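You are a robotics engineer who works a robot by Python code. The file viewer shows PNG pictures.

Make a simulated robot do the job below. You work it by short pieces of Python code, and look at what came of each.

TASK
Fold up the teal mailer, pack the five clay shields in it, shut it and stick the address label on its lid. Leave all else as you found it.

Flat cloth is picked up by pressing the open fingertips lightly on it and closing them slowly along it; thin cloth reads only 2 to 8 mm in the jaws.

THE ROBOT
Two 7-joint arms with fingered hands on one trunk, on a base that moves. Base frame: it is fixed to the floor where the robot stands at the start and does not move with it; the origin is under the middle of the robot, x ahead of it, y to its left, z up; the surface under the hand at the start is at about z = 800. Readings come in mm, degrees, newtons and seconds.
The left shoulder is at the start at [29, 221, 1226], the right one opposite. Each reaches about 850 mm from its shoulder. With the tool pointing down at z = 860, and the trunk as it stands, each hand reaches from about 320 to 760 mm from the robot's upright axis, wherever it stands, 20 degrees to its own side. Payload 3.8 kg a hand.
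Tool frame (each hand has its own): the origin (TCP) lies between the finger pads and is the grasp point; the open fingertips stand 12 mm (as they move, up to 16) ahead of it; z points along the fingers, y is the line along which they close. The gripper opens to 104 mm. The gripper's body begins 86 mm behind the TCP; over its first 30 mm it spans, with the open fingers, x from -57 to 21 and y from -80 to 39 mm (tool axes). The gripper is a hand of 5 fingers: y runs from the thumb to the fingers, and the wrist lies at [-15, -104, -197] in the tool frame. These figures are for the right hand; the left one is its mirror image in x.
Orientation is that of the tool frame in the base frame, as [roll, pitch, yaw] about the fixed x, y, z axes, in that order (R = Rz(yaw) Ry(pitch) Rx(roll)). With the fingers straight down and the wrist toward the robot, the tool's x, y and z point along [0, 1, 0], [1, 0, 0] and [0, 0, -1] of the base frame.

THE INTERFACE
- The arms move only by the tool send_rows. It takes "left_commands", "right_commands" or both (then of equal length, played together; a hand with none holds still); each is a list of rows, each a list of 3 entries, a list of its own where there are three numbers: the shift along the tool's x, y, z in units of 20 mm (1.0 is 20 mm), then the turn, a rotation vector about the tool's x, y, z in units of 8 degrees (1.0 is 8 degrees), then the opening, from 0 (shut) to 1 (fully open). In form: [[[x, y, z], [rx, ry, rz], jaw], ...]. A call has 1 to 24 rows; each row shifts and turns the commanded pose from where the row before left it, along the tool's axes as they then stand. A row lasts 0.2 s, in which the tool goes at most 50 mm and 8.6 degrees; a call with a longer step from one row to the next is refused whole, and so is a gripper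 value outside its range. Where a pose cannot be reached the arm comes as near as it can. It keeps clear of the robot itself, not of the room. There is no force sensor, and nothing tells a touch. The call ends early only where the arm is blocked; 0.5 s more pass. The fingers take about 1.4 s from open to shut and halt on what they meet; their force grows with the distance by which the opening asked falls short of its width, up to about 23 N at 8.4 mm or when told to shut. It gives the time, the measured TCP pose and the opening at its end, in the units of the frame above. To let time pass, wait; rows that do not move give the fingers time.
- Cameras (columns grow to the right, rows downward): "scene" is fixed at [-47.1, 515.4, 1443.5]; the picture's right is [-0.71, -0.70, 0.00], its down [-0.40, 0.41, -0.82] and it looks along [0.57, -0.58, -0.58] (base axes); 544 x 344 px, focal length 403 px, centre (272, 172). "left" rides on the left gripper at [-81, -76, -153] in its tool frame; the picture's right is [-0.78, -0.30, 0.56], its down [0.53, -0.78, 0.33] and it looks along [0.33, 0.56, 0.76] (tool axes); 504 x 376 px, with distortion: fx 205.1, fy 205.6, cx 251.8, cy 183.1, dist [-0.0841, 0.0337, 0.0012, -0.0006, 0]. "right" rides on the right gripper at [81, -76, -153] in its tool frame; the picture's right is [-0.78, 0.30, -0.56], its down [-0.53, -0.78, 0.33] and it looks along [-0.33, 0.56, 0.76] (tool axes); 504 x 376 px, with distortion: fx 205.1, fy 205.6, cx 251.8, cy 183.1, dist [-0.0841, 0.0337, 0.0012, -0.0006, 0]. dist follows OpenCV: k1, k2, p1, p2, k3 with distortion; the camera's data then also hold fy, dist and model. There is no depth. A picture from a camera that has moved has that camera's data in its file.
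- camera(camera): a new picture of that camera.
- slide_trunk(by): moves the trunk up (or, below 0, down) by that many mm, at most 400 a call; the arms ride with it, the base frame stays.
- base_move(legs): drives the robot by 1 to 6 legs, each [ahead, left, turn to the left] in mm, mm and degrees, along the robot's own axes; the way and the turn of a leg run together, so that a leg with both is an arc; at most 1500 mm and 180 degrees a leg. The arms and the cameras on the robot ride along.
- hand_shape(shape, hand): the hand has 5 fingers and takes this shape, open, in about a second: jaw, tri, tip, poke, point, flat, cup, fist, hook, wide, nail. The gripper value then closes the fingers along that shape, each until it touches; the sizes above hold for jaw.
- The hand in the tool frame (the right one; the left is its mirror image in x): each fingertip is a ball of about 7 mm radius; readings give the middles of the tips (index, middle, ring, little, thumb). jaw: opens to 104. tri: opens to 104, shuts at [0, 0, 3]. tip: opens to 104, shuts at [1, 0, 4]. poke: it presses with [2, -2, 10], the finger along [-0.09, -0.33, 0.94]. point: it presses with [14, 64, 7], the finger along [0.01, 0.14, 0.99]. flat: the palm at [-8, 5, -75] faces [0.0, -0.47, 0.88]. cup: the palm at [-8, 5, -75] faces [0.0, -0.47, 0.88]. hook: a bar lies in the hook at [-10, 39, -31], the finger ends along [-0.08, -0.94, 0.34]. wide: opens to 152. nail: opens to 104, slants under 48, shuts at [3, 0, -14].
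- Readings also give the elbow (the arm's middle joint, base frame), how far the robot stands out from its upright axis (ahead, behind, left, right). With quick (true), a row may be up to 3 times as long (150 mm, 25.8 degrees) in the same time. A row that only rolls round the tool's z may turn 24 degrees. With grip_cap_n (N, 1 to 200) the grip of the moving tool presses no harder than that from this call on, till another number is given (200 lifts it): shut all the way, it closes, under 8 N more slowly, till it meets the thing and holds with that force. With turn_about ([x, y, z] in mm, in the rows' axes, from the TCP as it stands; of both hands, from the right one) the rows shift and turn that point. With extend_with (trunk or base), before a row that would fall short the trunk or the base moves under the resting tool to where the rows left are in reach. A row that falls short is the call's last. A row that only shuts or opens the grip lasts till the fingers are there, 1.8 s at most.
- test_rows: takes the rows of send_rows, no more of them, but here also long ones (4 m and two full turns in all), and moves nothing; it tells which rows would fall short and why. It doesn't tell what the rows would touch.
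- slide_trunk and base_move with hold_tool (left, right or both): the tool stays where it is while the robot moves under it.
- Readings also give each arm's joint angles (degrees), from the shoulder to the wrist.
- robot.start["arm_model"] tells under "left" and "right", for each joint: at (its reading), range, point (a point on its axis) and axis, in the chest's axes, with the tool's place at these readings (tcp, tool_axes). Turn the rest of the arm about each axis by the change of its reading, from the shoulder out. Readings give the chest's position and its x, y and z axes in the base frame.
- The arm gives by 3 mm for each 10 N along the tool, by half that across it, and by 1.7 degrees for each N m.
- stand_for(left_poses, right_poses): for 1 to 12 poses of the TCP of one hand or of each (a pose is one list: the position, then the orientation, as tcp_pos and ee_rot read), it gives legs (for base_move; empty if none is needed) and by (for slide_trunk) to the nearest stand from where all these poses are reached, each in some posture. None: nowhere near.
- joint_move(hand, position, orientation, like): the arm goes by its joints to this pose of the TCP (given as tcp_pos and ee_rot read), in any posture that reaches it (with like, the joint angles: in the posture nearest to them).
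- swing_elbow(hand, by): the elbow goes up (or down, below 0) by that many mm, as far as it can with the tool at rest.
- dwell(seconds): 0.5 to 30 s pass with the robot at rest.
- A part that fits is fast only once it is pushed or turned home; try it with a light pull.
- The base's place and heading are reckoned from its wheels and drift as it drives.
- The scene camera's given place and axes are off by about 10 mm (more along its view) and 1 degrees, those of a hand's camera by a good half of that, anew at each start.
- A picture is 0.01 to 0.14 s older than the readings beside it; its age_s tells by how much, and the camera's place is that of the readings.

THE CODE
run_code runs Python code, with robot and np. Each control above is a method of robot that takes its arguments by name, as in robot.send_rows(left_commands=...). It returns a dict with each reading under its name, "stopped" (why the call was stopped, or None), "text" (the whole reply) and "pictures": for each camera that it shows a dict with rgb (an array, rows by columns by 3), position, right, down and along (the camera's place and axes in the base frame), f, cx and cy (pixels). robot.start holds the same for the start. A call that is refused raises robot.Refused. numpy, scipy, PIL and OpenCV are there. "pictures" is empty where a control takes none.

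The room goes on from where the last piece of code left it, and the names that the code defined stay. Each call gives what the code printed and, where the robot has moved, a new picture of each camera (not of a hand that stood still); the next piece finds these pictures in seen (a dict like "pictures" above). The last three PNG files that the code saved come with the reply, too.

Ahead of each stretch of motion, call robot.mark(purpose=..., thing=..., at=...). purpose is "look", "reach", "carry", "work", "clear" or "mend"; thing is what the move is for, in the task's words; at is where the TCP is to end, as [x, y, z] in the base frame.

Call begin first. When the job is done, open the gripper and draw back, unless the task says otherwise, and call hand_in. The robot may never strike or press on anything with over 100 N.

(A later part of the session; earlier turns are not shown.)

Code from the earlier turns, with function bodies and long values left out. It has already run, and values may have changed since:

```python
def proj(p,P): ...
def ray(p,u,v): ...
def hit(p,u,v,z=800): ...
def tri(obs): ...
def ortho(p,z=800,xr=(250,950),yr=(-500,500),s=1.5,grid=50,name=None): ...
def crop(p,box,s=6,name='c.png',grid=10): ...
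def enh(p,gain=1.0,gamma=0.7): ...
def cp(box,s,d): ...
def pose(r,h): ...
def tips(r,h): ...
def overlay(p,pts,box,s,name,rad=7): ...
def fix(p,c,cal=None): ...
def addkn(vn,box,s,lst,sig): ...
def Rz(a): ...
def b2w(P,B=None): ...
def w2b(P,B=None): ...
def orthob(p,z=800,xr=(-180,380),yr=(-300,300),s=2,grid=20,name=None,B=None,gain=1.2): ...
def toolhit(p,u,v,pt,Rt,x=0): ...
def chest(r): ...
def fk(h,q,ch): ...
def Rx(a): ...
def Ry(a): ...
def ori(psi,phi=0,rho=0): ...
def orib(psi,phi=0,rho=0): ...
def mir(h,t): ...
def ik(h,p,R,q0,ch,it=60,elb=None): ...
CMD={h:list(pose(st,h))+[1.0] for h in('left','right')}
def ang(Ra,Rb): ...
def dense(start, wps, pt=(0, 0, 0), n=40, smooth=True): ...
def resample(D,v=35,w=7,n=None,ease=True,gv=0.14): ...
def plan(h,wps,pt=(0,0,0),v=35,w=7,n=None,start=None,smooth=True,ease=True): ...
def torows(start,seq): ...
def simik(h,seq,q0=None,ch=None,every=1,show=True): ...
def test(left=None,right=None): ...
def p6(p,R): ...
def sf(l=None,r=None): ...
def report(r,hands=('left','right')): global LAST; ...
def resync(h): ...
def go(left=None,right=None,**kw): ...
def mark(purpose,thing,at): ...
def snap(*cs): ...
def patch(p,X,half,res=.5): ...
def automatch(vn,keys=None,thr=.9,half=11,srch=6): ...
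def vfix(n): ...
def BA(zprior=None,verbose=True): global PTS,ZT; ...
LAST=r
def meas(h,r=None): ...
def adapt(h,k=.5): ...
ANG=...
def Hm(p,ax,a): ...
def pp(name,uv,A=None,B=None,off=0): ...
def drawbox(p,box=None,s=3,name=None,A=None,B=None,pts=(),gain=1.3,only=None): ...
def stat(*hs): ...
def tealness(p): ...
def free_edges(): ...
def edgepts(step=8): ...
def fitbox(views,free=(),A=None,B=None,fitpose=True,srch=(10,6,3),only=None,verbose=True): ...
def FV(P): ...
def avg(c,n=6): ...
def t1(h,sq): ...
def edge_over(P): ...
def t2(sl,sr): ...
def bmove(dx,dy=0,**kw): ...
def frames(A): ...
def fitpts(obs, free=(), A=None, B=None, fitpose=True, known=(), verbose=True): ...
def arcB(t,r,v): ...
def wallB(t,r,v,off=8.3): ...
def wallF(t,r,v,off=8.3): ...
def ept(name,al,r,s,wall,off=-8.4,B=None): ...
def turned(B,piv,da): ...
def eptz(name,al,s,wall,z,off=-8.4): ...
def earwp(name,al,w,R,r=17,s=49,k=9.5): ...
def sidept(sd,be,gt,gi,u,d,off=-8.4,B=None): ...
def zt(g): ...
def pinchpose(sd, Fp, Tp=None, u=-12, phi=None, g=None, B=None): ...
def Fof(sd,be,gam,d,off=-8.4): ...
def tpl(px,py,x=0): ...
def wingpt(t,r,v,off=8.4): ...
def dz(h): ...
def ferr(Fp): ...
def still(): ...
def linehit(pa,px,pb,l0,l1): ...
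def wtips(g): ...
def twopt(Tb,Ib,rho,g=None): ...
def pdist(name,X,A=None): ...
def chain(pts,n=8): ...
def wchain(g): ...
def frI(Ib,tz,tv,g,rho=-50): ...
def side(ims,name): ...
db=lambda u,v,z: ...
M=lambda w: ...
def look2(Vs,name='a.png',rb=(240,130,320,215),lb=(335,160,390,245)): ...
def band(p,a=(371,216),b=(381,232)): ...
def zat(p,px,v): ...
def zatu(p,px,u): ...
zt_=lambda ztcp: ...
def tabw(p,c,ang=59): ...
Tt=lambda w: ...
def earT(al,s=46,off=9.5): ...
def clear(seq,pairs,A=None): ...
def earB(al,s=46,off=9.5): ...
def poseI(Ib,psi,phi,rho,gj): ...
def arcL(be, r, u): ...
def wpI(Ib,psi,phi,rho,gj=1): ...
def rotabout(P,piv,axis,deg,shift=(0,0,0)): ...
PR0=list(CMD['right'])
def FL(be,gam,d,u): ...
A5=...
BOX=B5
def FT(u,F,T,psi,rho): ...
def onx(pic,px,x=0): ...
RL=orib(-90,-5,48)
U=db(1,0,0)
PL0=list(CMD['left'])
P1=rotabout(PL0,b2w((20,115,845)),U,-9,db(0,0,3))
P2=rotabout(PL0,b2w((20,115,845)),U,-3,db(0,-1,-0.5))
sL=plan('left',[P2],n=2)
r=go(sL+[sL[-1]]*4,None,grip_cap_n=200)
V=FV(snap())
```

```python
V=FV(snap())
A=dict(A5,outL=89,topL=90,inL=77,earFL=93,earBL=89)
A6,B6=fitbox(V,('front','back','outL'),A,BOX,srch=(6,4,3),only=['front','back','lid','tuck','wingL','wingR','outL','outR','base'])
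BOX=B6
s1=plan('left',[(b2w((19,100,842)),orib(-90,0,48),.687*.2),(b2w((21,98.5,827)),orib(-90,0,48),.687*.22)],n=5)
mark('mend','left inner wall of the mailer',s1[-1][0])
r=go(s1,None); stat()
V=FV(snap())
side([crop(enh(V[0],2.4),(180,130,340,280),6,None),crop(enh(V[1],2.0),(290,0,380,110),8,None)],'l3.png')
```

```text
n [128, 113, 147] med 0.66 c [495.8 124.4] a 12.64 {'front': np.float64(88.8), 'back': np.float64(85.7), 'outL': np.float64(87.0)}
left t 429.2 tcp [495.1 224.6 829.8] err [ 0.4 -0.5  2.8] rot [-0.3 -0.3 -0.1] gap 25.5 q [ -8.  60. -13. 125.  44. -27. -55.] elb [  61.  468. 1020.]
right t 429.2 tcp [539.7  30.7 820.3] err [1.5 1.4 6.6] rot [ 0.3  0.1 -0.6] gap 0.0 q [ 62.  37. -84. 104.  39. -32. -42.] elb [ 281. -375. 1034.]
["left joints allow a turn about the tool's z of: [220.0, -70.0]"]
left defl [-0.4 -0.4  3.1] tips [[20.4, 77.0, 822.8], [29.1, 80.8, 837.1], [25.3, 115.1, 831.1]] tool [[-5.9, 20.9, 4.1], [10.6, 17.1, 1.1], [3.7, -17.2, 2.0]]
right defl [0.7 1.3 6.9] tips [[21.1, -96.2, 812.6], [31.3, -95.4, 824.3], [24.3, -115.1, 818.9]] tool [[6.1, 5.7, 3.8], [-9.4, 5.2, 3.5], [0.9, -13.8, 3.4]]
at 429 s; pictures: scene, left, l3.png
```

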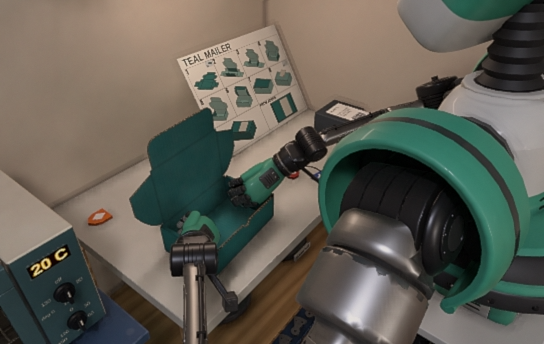

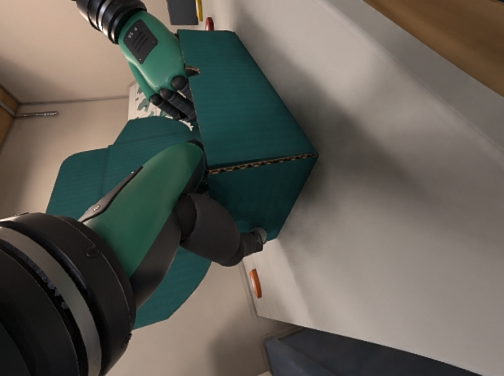

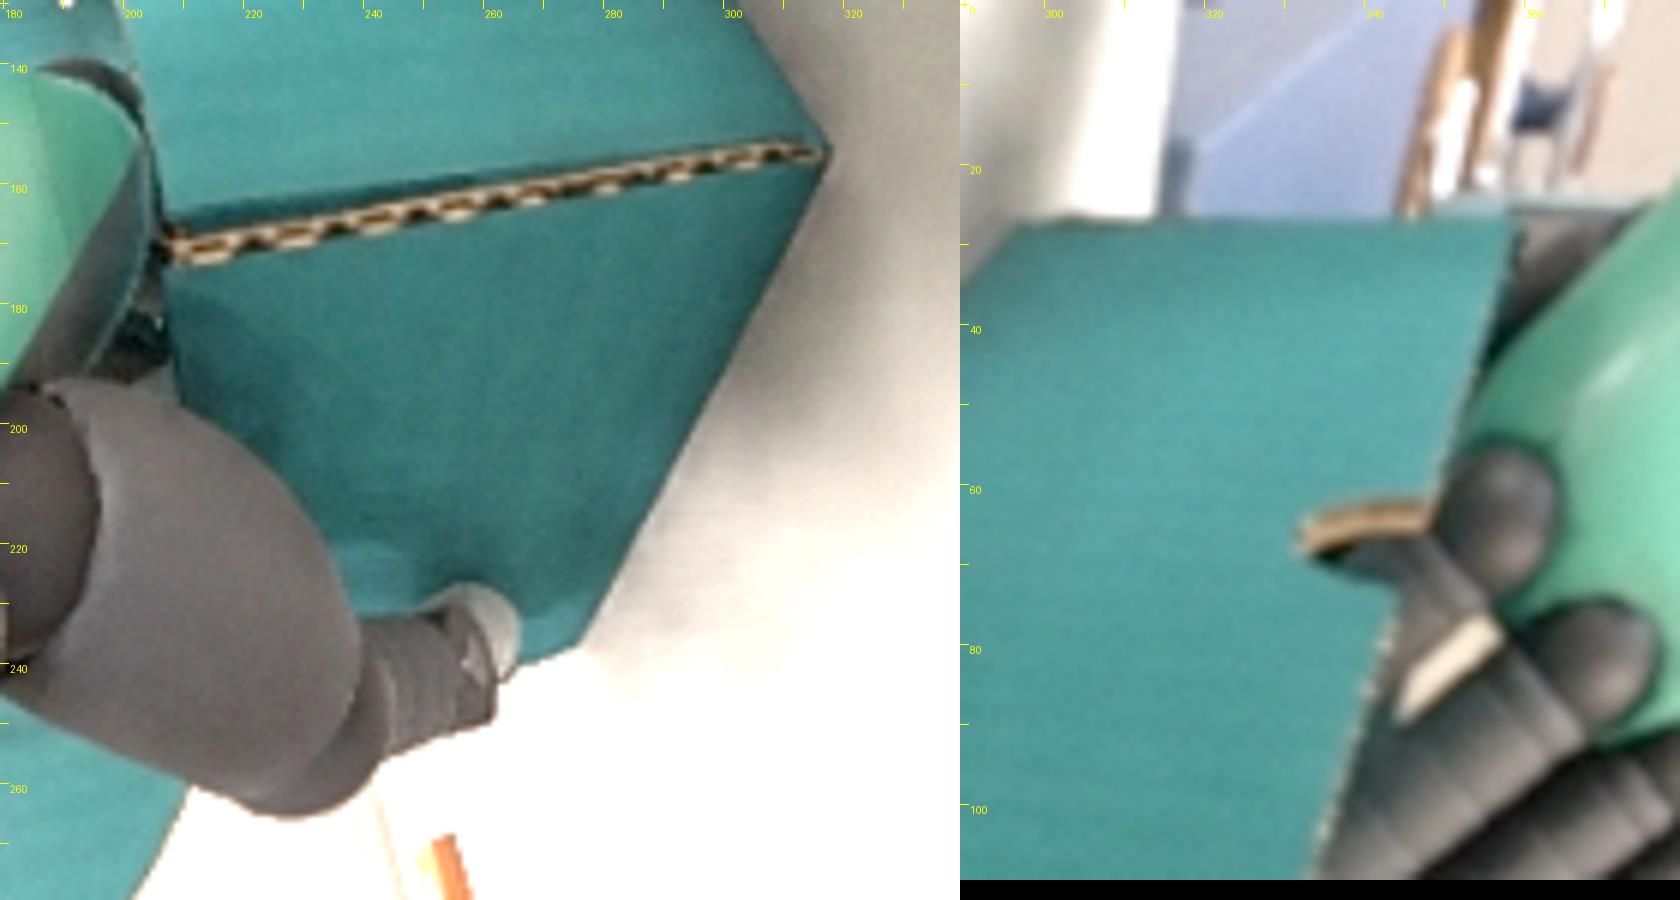

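```python
s1=plan('left',[(b2w((21.5,102,828.5)),orib(-90,-2,48),.687*.1),(b2w((22,105.5,828.5)),orib(-90,-5,48),0)],n=4)
mark('work','left inner wall of the mailer',s1[-1][0])
r=go(s1+[s1[-1]]*4,None); stat(); print(LAST['left_fingertips'])
V=FV(snap())
side([crop(enh(V[0],2.4),(180,130,340,280),6,None),crop(enh(V[1],2.0),(290,0,380,110),8,None)],'l3.png')
```

```text
left t 431.3 tcp [493.6 231.9 828.7] err [-0.5 -0.3  0.2] rot [-0.4 -0.1  0. ] gap 12.4 q [ -9.  55. -11. 126.  36. -35. -51.] elb [  56.  460. 1002.]
right t 431.3 tcp [539.7  30.5 820.3] err [1.5 1.2 6.6] rot [ 0.3  0.1 -0.5] gap 0.0 q [ 62.  37. -84. 104.  39. -31. -42.] elb [ 280. -375. 1031.]
["left joints allow a turn about the tool's z of: [220.0, -60.0]"]
left defl [-1.   0.1  0.8] tips [[19.8, 94.6, 822.4], [31.8, 94.4, 834.6], [23.9, 112.2, 830.6]] tool [[-5.8, 10.9, 2.1], [11.3, 11.3, 2.8], [3.1, -6.8, 1.1]]
right defl [0.8 0.6 6.8] tips [[21.1, -96.4, 812.6], [31.7, -95.8, 827.0], [25.1, -115.7, 820.0]] tool [[6.1, 5.7, 3.8], [-11.7, 4.7, 2.1], [-0.4, -14.3, 3.4]]
[[-5.8, 10.9, 2.1], [11.3, 11.3, 2.8], [27.6, 12.6, -0.2], [42.4, 11.8, -11.9], [3.1, -6.8, 1.1]]
at 431 s; pictures: scene, left, l3.png
```

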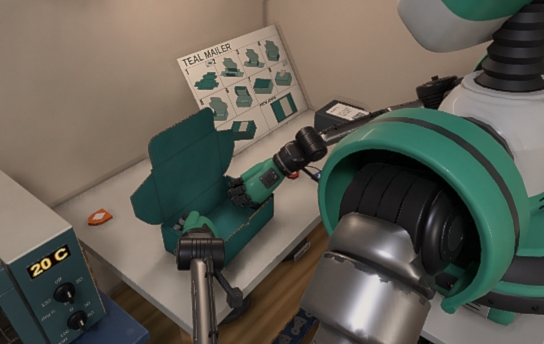

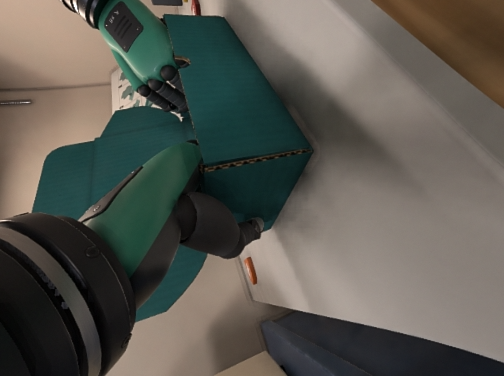

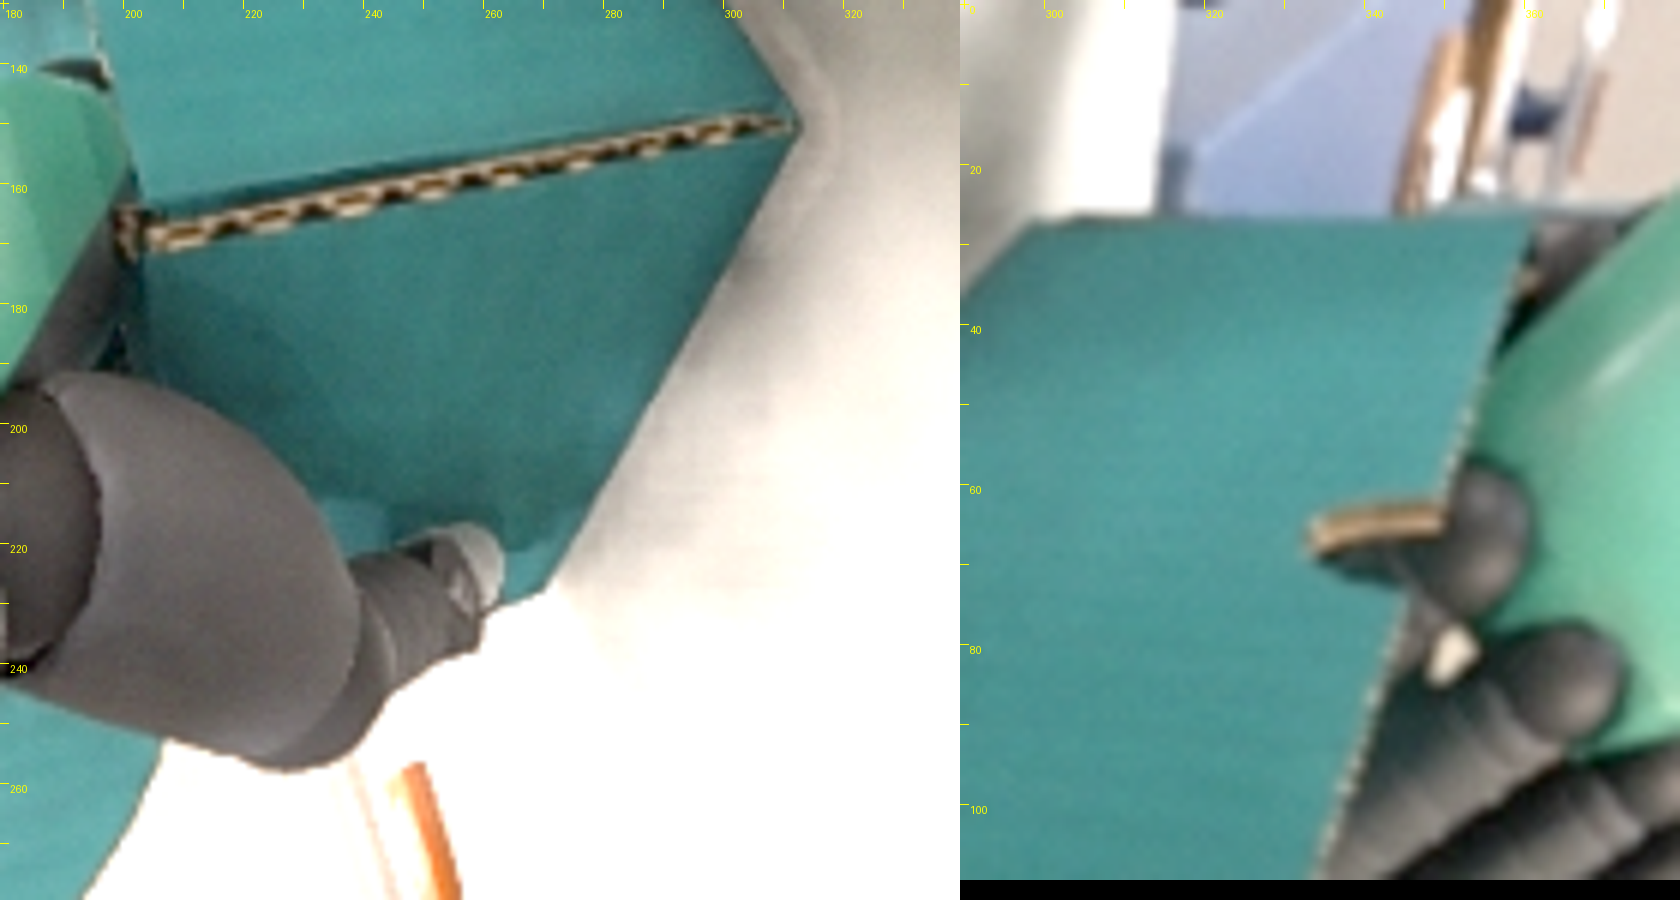

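```python
RL=orib(-90,-5,48)
s1=plan('left',[(b2w((23,106,817)),RL,0)],n=4)
mark('work','left wall tabs of the mailer',s1[-1][0])
r=go(s1+[s1[-1]],None,grip_cap_n=6); stat(); print(LAST['left_fingertips'],w2b(meas('left')[0]))
V=FV(snap())
c0=crop(enh(V[0],2.4),(175,140,235,200),14,None)
side([c0,crop(enh(V[1],2.0),(290,0,380,110),8,None)],'l3.png')
```

```text
left t 432.8 tcp [494.5 232.  822.2] err [-0.5 -0.9  5.2] rot [-0.3 -0.3 -0.1] gap 10.6 q [ -9.  55. -12. 125.  35. -34. -51.] elb [  55.  456. 1000.]
right t 432.8 tcp [539.1  28.7 819.7] err [ 0.9 -0.6  6. ] rot [ 0.2  0.2 -0.6] gap 0.0 q [ 62.  37. -84. 104.  39. -32. -42.] elb [ 280. -373. 1032.]
["left joints allow a turn about the tool's z of: [220.0, -60.0]"]
left defl [-1.1 -0.6  5.3] tips [[22.5, 93.7, 814.1], [32.6, 94.3, 828.2], [26.5, 114.6, 825.1]] tool [[-6.0, 11.9, 4.6], [11.3, 11.3, 2.8], [5.0, -9.2, 1.9]]
right defl [ 0.1 -0.1  6.3] tips [[20.1, -98.0, 812.0], [32.2, -97.2, 824.4], [24.1, -117.3, 819.4]] tool [[6.1, 5.7, 3.8], [-11.2, 5.1, 4.5], [-0.4, -14.3, 3.4]]
[[-6.0, 11.9, 4.6], [11.3, 11.3, 2.8], [27.5, 11.8, -0.2], [42.8, 11.6, -11.5], [5.0, -9.2, 1.9]] [ 21.89757443 105.41863891 822.32536054]
at 433 s; pictures: scene, left, l3.png
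```

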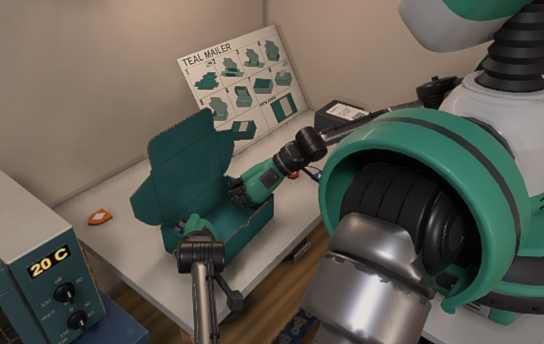

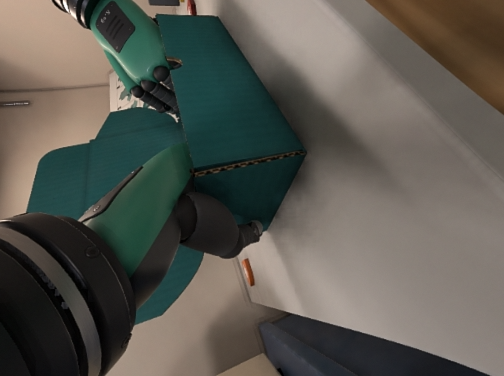

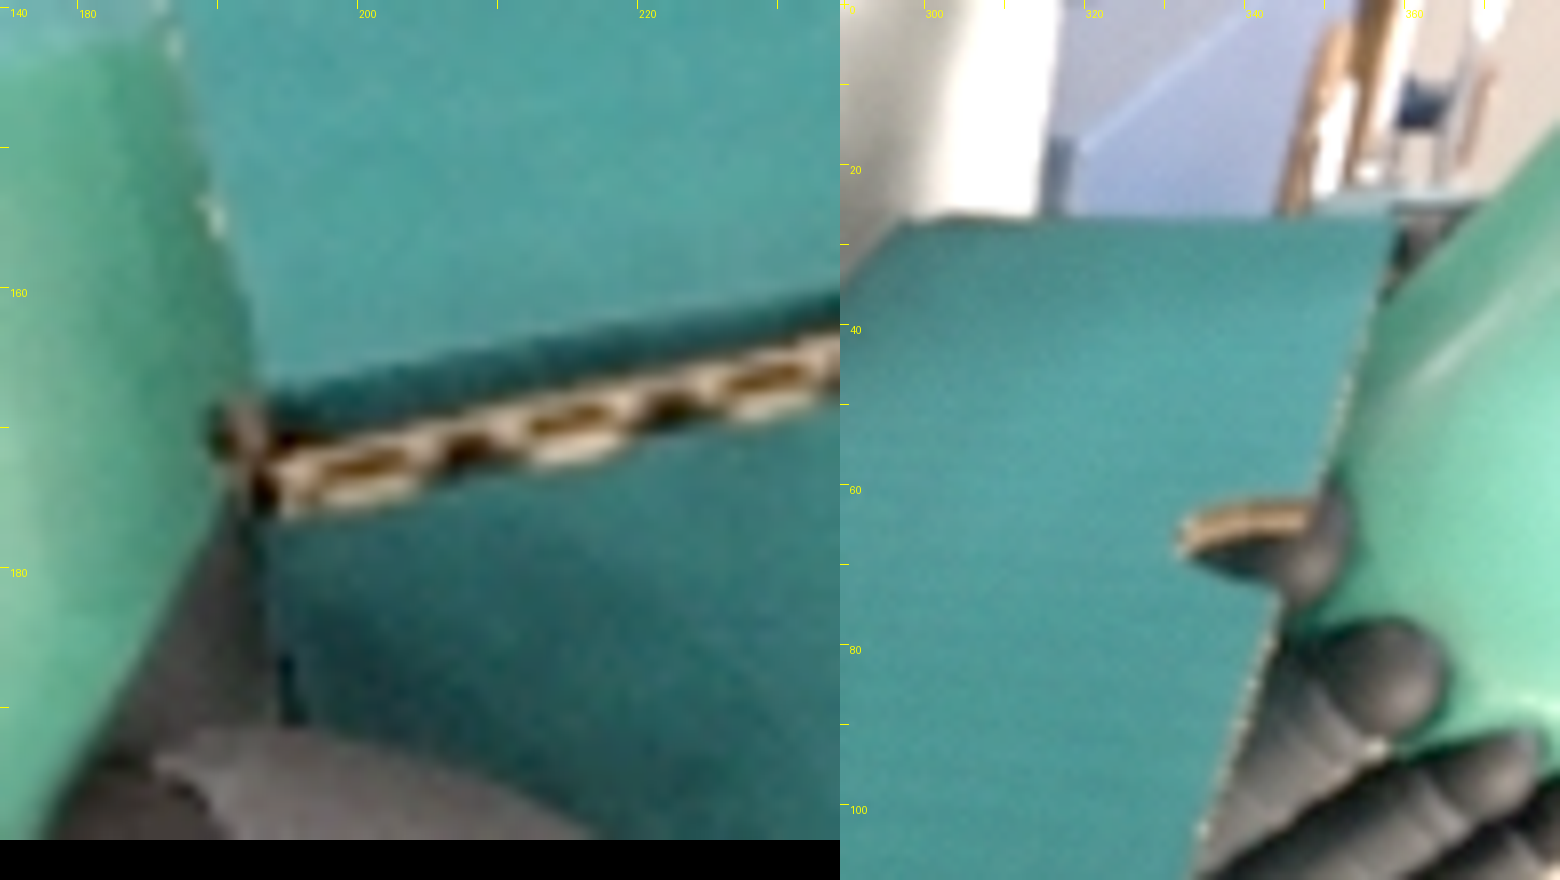

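```python
s1=plan('left',[(b2w((24,107,809)),RL,0)],n=4)
mark('work','left wall tabs of the mailer',s1[-1][0])
r=go(s1+[s1[-1]],None); stat(); print(LAST['left_fingertips'],w2b(meas('left')[0]))
V=FV(snap())
c1=crop(enh(V[0],2.4),(175,140,235,200),14,None)
side([c0,c1],'l3.png')
```

```text
left t 434.0 tcp [495.3 231.5 819.2] err [-0.5 -2.6 10.2] rot [-0.4  0.3  0.1] gap 9.3 q [ -8.  55. -13. 124.  36. -34. -51.] elb [  57.  455. 1001.]
right t 434.0 tcp [539.   28.6 819.7] err [ 0.8 -0.7  6. ] rot [ 0.2  0.  -0.5] gap 0.0 q [ 62.  37. -84. 104.  39. -32. -42.] elb [ 280. -373. 1032.]
["left joints allow a turn about the tool's z of: [220.0, -60.0]"]
left defl [-0.9 -2.4 10.1] tips [[21.9, 94.2, 812.4], [34.6, 92.4, 823.4], [27.4, 114.8, 822.3]] tool [[-5.8, 10.6, 2.9], [10.9, 12.7, 4.7], [5.3, -10.1, 2.0]]
right defl [ 0.4 -0.   6.1] tips [[20.0, -98.1, 812.0], [32.2, -96.1, 824.9], [24.0, -117.4, 819.4]] tool [[6.1, 5.7, 3.8], [-11.7, 6.2, 4.2], [-0.4, -14.3, 3.4]]
[[-5.8, 10.6, 2.9], [10.9, 12.7, 4.7], [27.5, 11.8, -0.2], [42.8, 11.6, -11.5], [5.3, -10.1, 2.0]] [ 23.07531943 104.62657925 819.10553325]
at 434 s; pictures: scene, l3.png
```

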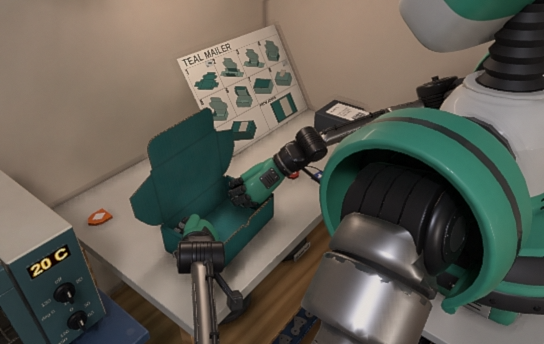

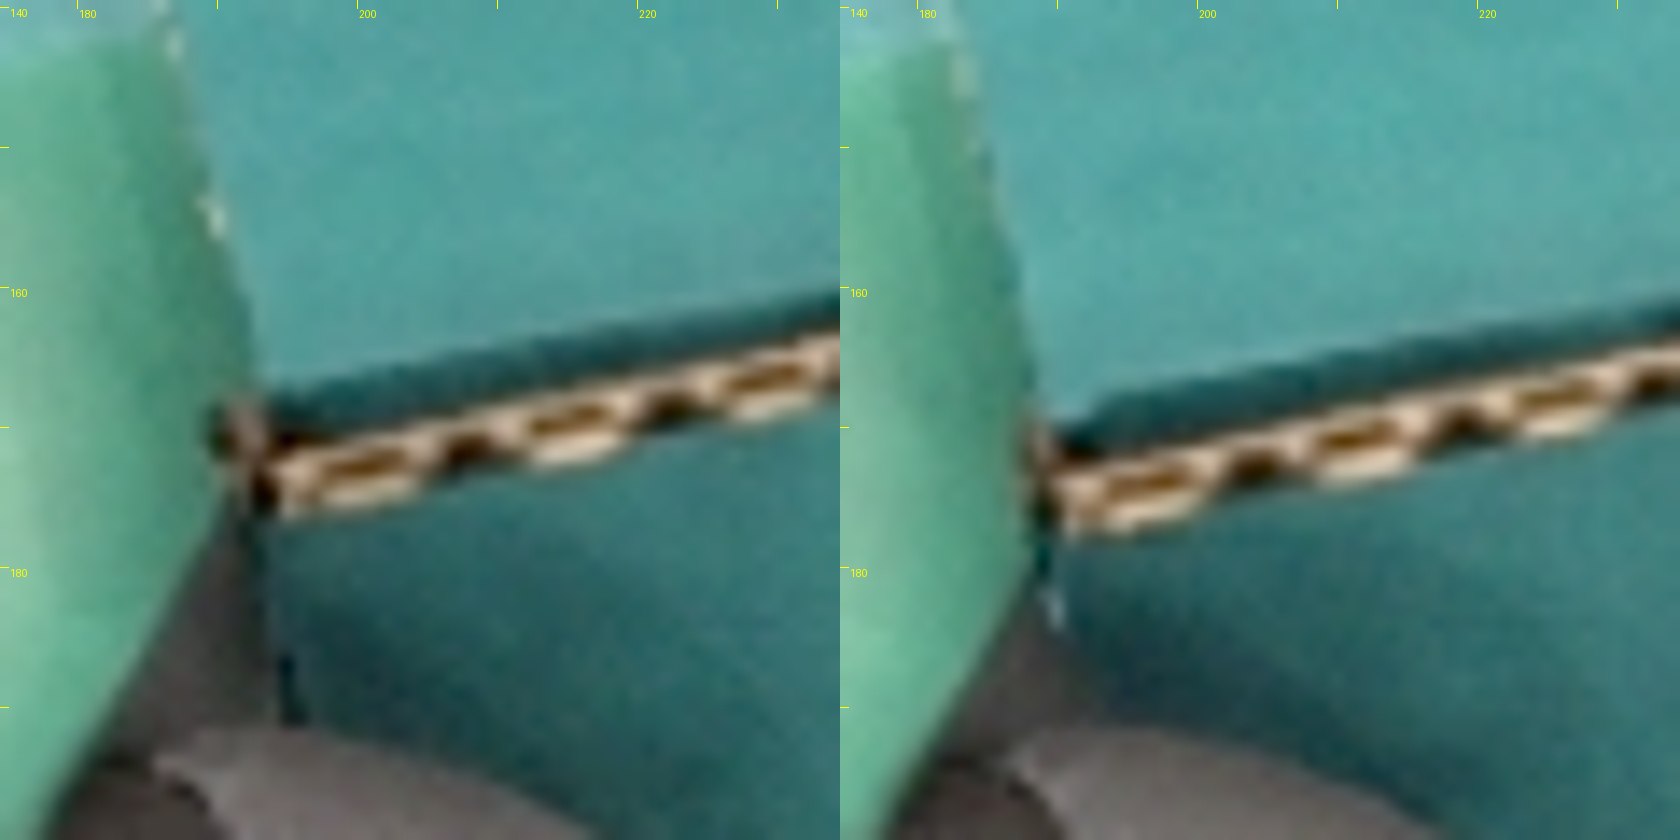

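```python
from PIL import ImageOps
cr=crop(enh(V[1],2.4),(280,140,340,200),14,None,grid=0)
side([crop(enh(V[0],2.4),(165,140,225,200),14,None,grid=0),ImageOps.mirror(cr)],'l3.png')
print(np.linalg.norm(V[0]['position']-b2w((-65,108,870))),np.linalg.norm(V[1]['position']-b2w((-65,-108,870))), w2b(V[0]['position']),w2b(V[1]['position']))
```

```text
107.15816368656752 97.54498856143691 [-150.55640864  172.51951871  870.45242698] [-141.03601645 -169.02817761  873.01836603]
at 434 s; pictures: l3.png
```

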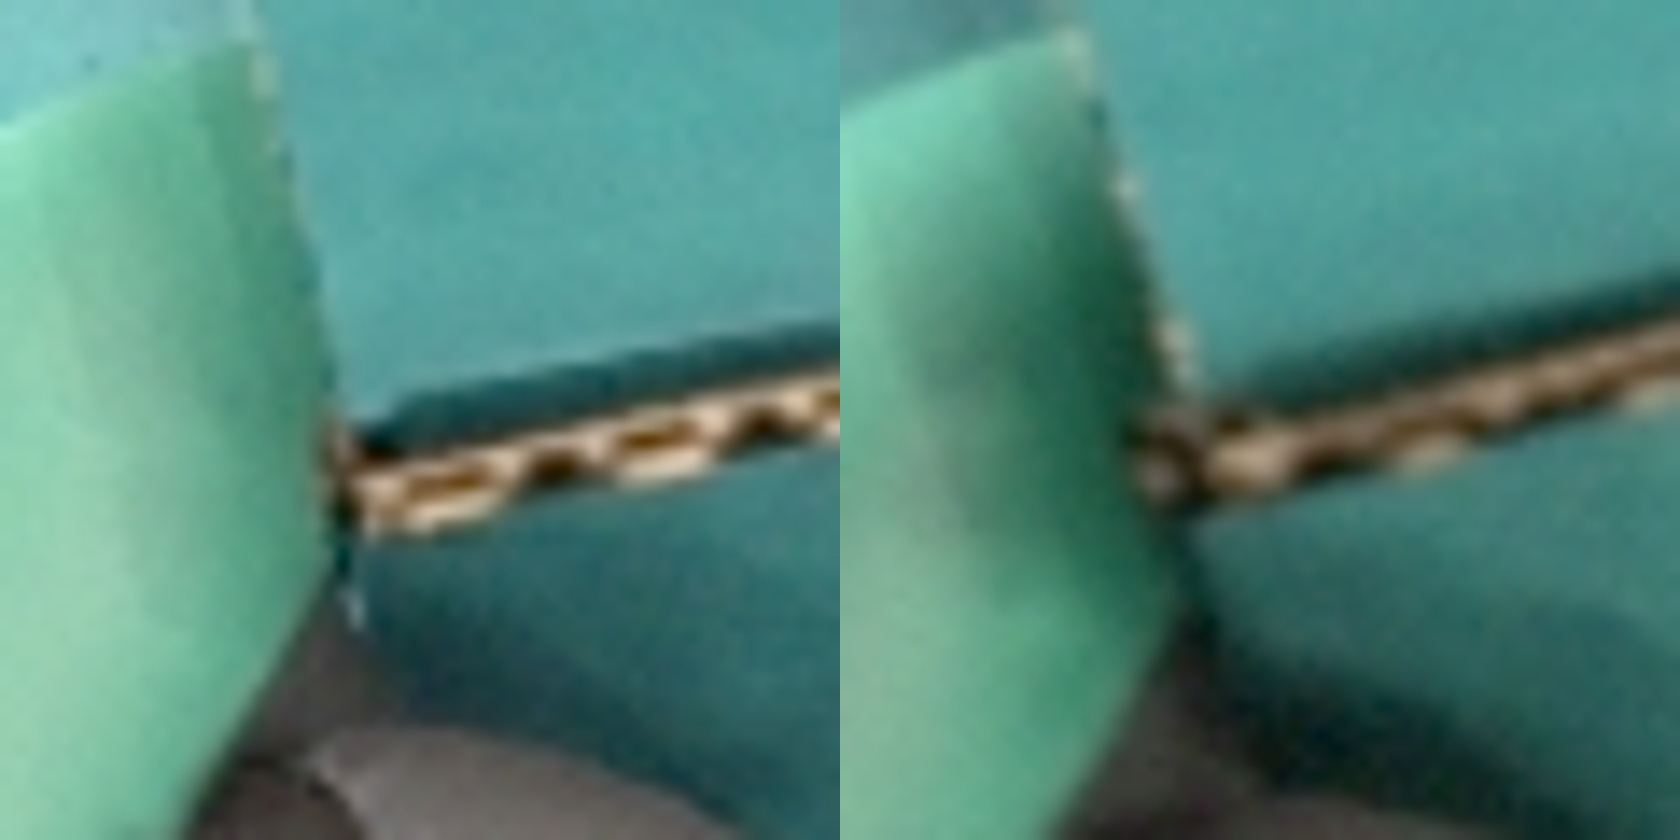

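```python
print(w2b(PR0[0]),w2b(CMD['right'][0]),w2b(meas('right')[0]))
RR=orib(90,-5,-48)
pr=w2b(meas('right')[0])
sR=plan('right',[(b2w((pr[0]+.5,pr[1]-2,807.5)),RR,0)],n=4)
sL=plan('left',[(b2w((24,107,807)),RL,0)],n=4)
mark('work','side wall tabs of the mailer',sR[-1][0])
r=go(sL+[sL[-1]],sR+[sR[-1]],grip_cap_n=6); stat(); print(w2b(meas('left')[0]),w2b(meas('right')[0]))
V=FV(snap())
cr=crop(enh(V[1],2.4),(280,140,340,200),14,None,grid=0)
side([crop(enh(V[0],2.4),(165,140,225,200),14,None,grid=0),ImageOps.mirror(cr)],'l3.png')
```

```text
[  20.59547679 -103.00132686  815.5       ] [  20.5864614  -102.13288985  813.72570378] [  20.98298189 -102.15533151  819.81473   ]
left t 435.5 tcp [495.5 231.3 818.8] err [-0.3 -2.8 11.8] rot [-0.5  0.3  0. ] gap 9.9 q [ -8.  55. -13. 124.  36. -34. -52.] elb [ 59. 453. 996.]
right t 435.5 tcp [537.7  29.8 817.9] err [-1.8  2.3 10.4] rot [0.5 0.3 0.5] gap 0.0 q [ 58.  37. -81. 104.  35. -30. -37.] elb [ 273. -373. 1020.]
["left joints allow a turn about the tool's z of: [220.0, -60.0]", "right joints allow a turn about the tool's z of: [70.0, -210.0]"]
left defl [-1.  -3.3 11.8] tips [[22.0, 94.0, 812.0], [34.8, 92.1, 823.0], [26.8, 114.3, 821.1]] tool [[-5.8, 10.6, 2.9], [10.9, 12.7, 4.7], [4.2, -9.8, 2.0]]
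right defl [-1.2  1.8 10.7] tips [[19.7, -98.0, 809.8], [31.5, -95.7, 823.4], [23.3, -117.2, 816.7]] tool [[6.4, 3.9, 4.8], [-11.7, 6.2, 4.2], [-1.2, -15.4, 4.2]]
[ 23.00520439 103.69319159 818.8397216 ] [  20.24551094 -102.31895857  818.24578683]
at 435 s; pictures: scene, right, l3.png
```

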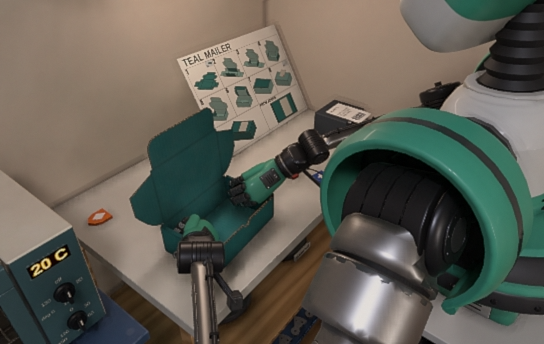

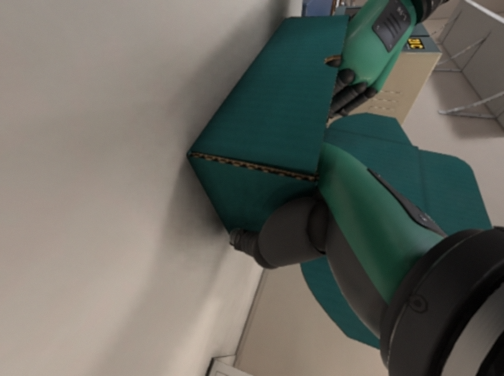

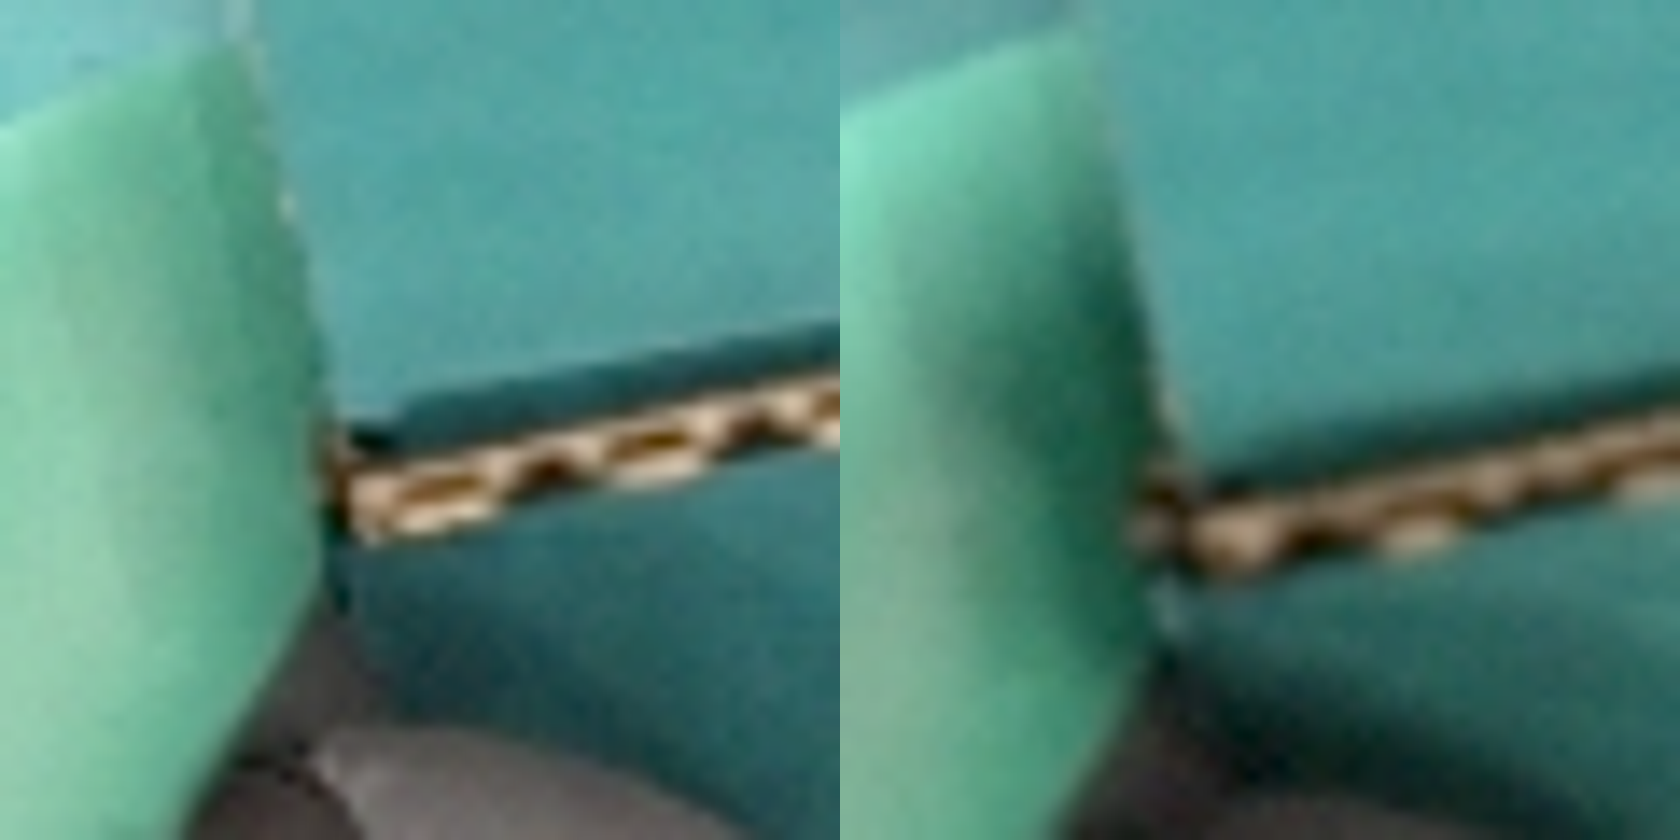

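```python
pl=w2b(CMD['left'][0]); pr=w2b(CMD['right'][0])
sL=plan('left',[(b2w(pl+[-1,-2,4]),RL,.687*.2),(b2w(pl+[-2,-3,18]),RL,.687*.36),(b2w(pl+[-6,-3,45]),orib(-88,-3,46),.687*.45)],n=6)
sR=plan('right',[(b2w(pr+[-1,1,4]),RR,.2),(b2w(pr+[-2,2,18]),RR,.36),(b2w(pr+[-6,2,45]),orib(88,-3,-46),.45)],n=6)
mark('clear','side walls of the mailer',sR[-1][0])
r=go(sL,sR,grip_cap_n=200); stat()
V=FV(snap())
crop(enh(V[2],1.8),(130,150,300,300),6,'s3.png')
side([crop(enh(V[0],2.0),(170,40,380,280),4,None),crop(enh(V[1],2.0),(130,40,340,280),4,None)],'l3.png')
```

```text
left t 437.2 tcp [491.4 229.7 852.9] err [ 0.8 -0.1  0.9] rot [ 0.1 -0.1 -0.2] gap 43.7 q [ -9.  57.  -8. 130.  39. -38. -49.] elb [  58.  464. 1012.]
right t 437.2 tcp [532.3  28.1 853.7] err [-0.9 -0.   1.2] rot [-0.   0.1 -0.2] gap 44.9 q [ 60.  39. -79. 110.  39. -35. -36.] elb [ 272. -385. 1034.]
["left joints allow a turn about the tool's z of: [220.0, -60.0]", "right joints allow a turn about the tool's z of: [80.0, -220.0]"]
left defl [-0.  -0.2  1.7] tips [[20.3, 73.8, 845.1], [31.1, 74.3, 856.9], [18.7, 134.4, 851.4]] tool [[-5.2, 30.2, 4.2], [10.8, 30.0, 3.8], [-0.5, -30.6, 3.3]]
right defl [-1.8  0.3  1.1] tips [[14.7, -73.1, 844.9], [27.9, -73.0, 857.1], [14.3, -134.5, 852.3]] tool [[7.0, 29.1, 3.9], [-10.9, 29.8, 4.8], [0.3, -32.4, 3.4]]
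at 437 s; pictures: scene, right, left, s3.png, l3.png
```

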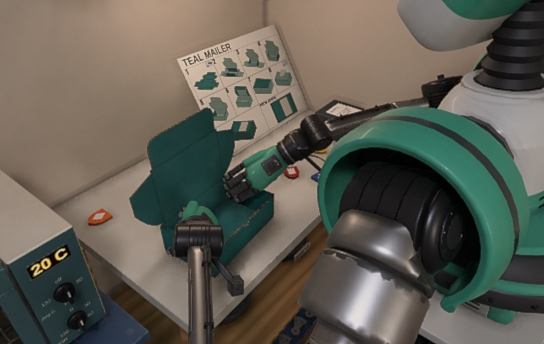

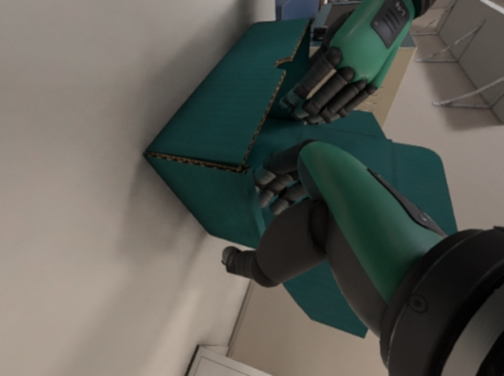

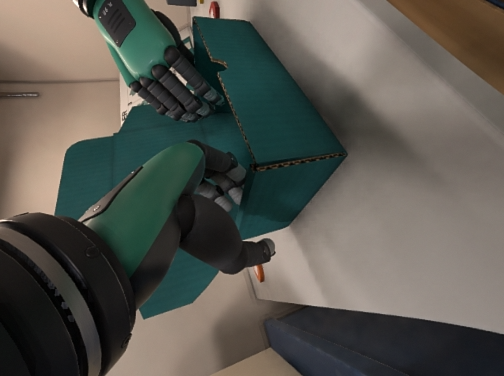

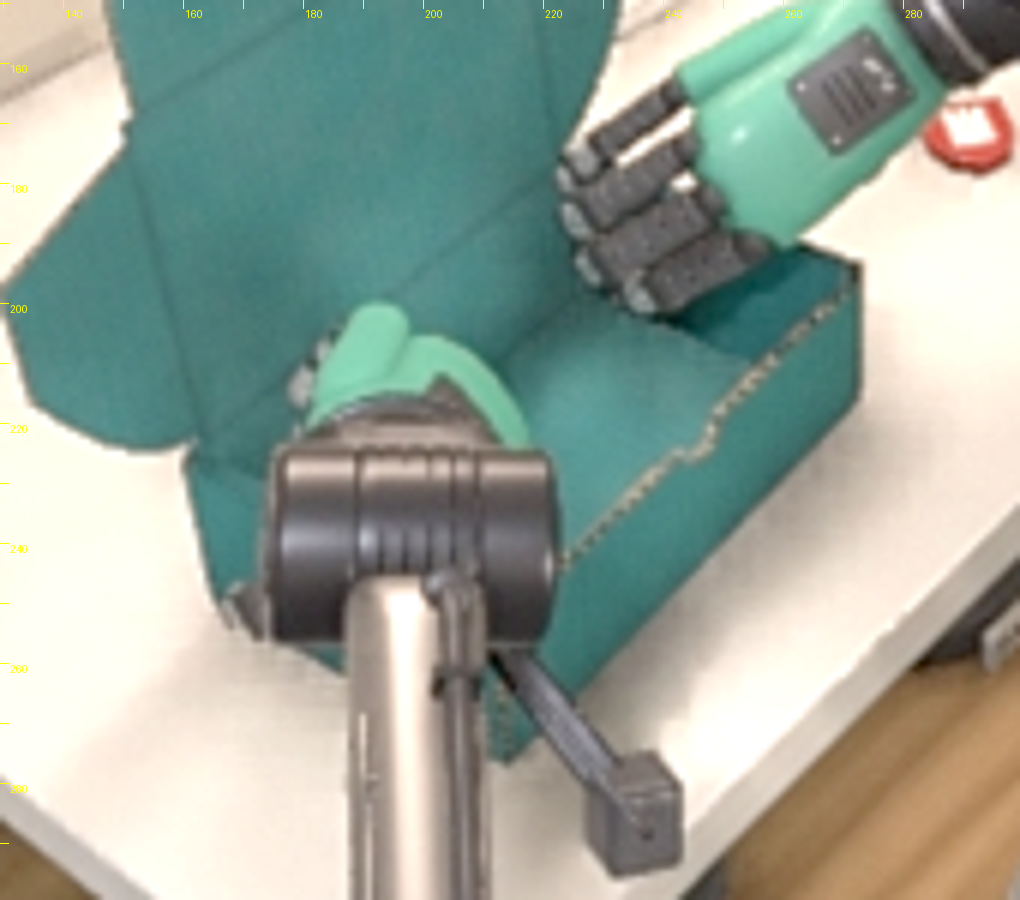

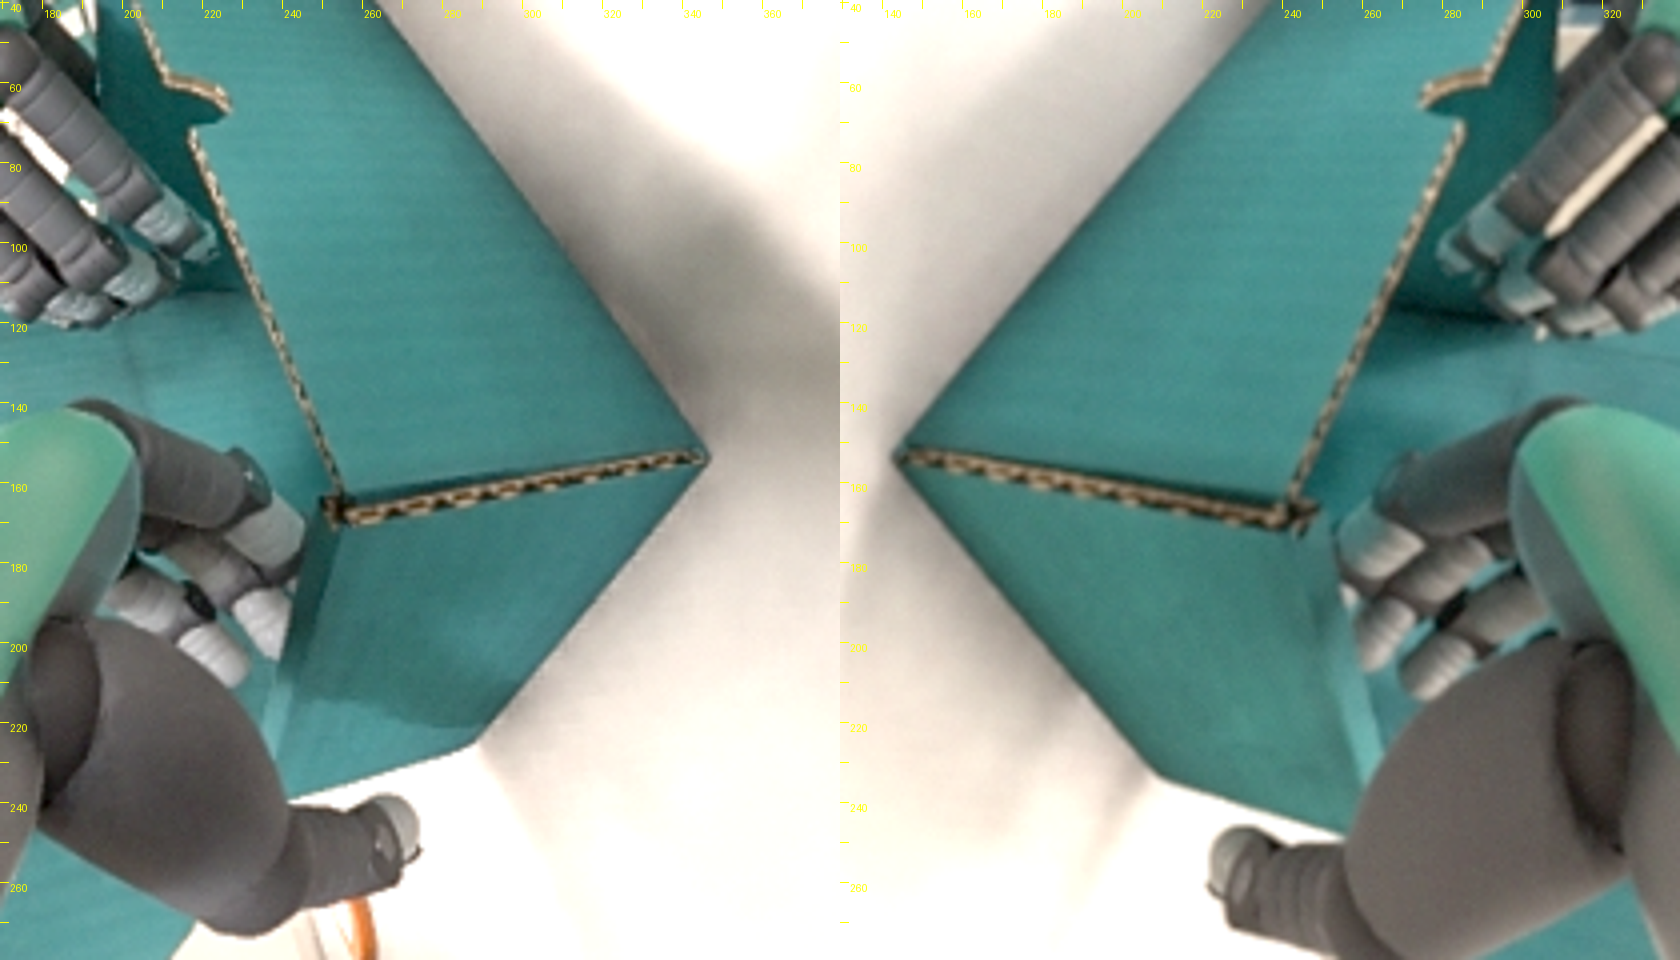

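```python
A=dict(ANG,outL=90,topL=90,inL=90,earBL=90,earFL=90,front=87,back=86,rol=0,pit=0,dz=0)
WALLS2=['front','back','lid','tuck','wingL','wingR','outL','outR','base']
A7,B7=fitbox(V,('front','back','outL','outR','lid','tuck','wingL','wingR'),A,BOX,srch=(6,4,3),only=WALLS2)
A8=dict(A7,outL=90,outR=90)
side([drawbox(V[0],(170,20,260,140),8,None,A8,B7,gain=2.6,only=['inR','base','front']),drawbox(V[1],(240,20,330,140),8,None,A8,B7,gain=2.6,only=['inL','base','front'])],'l3.png')
```

```text
n [136, 138, 142] med 0.61 c [496.6 123.9] a 11.87 {'front': np.float64(87.1), 'back': np.float64(88.1), 'outL': np.float64(87.7), 'outR': np.float64(90.2), 'lid': np.float64(-2.4), 'tuck': np.float64(3.2), 'wingL': np.float64(-1.4), 'wingR': np.float64(-0.4)}
at 437 s; pictures: l3.png
```

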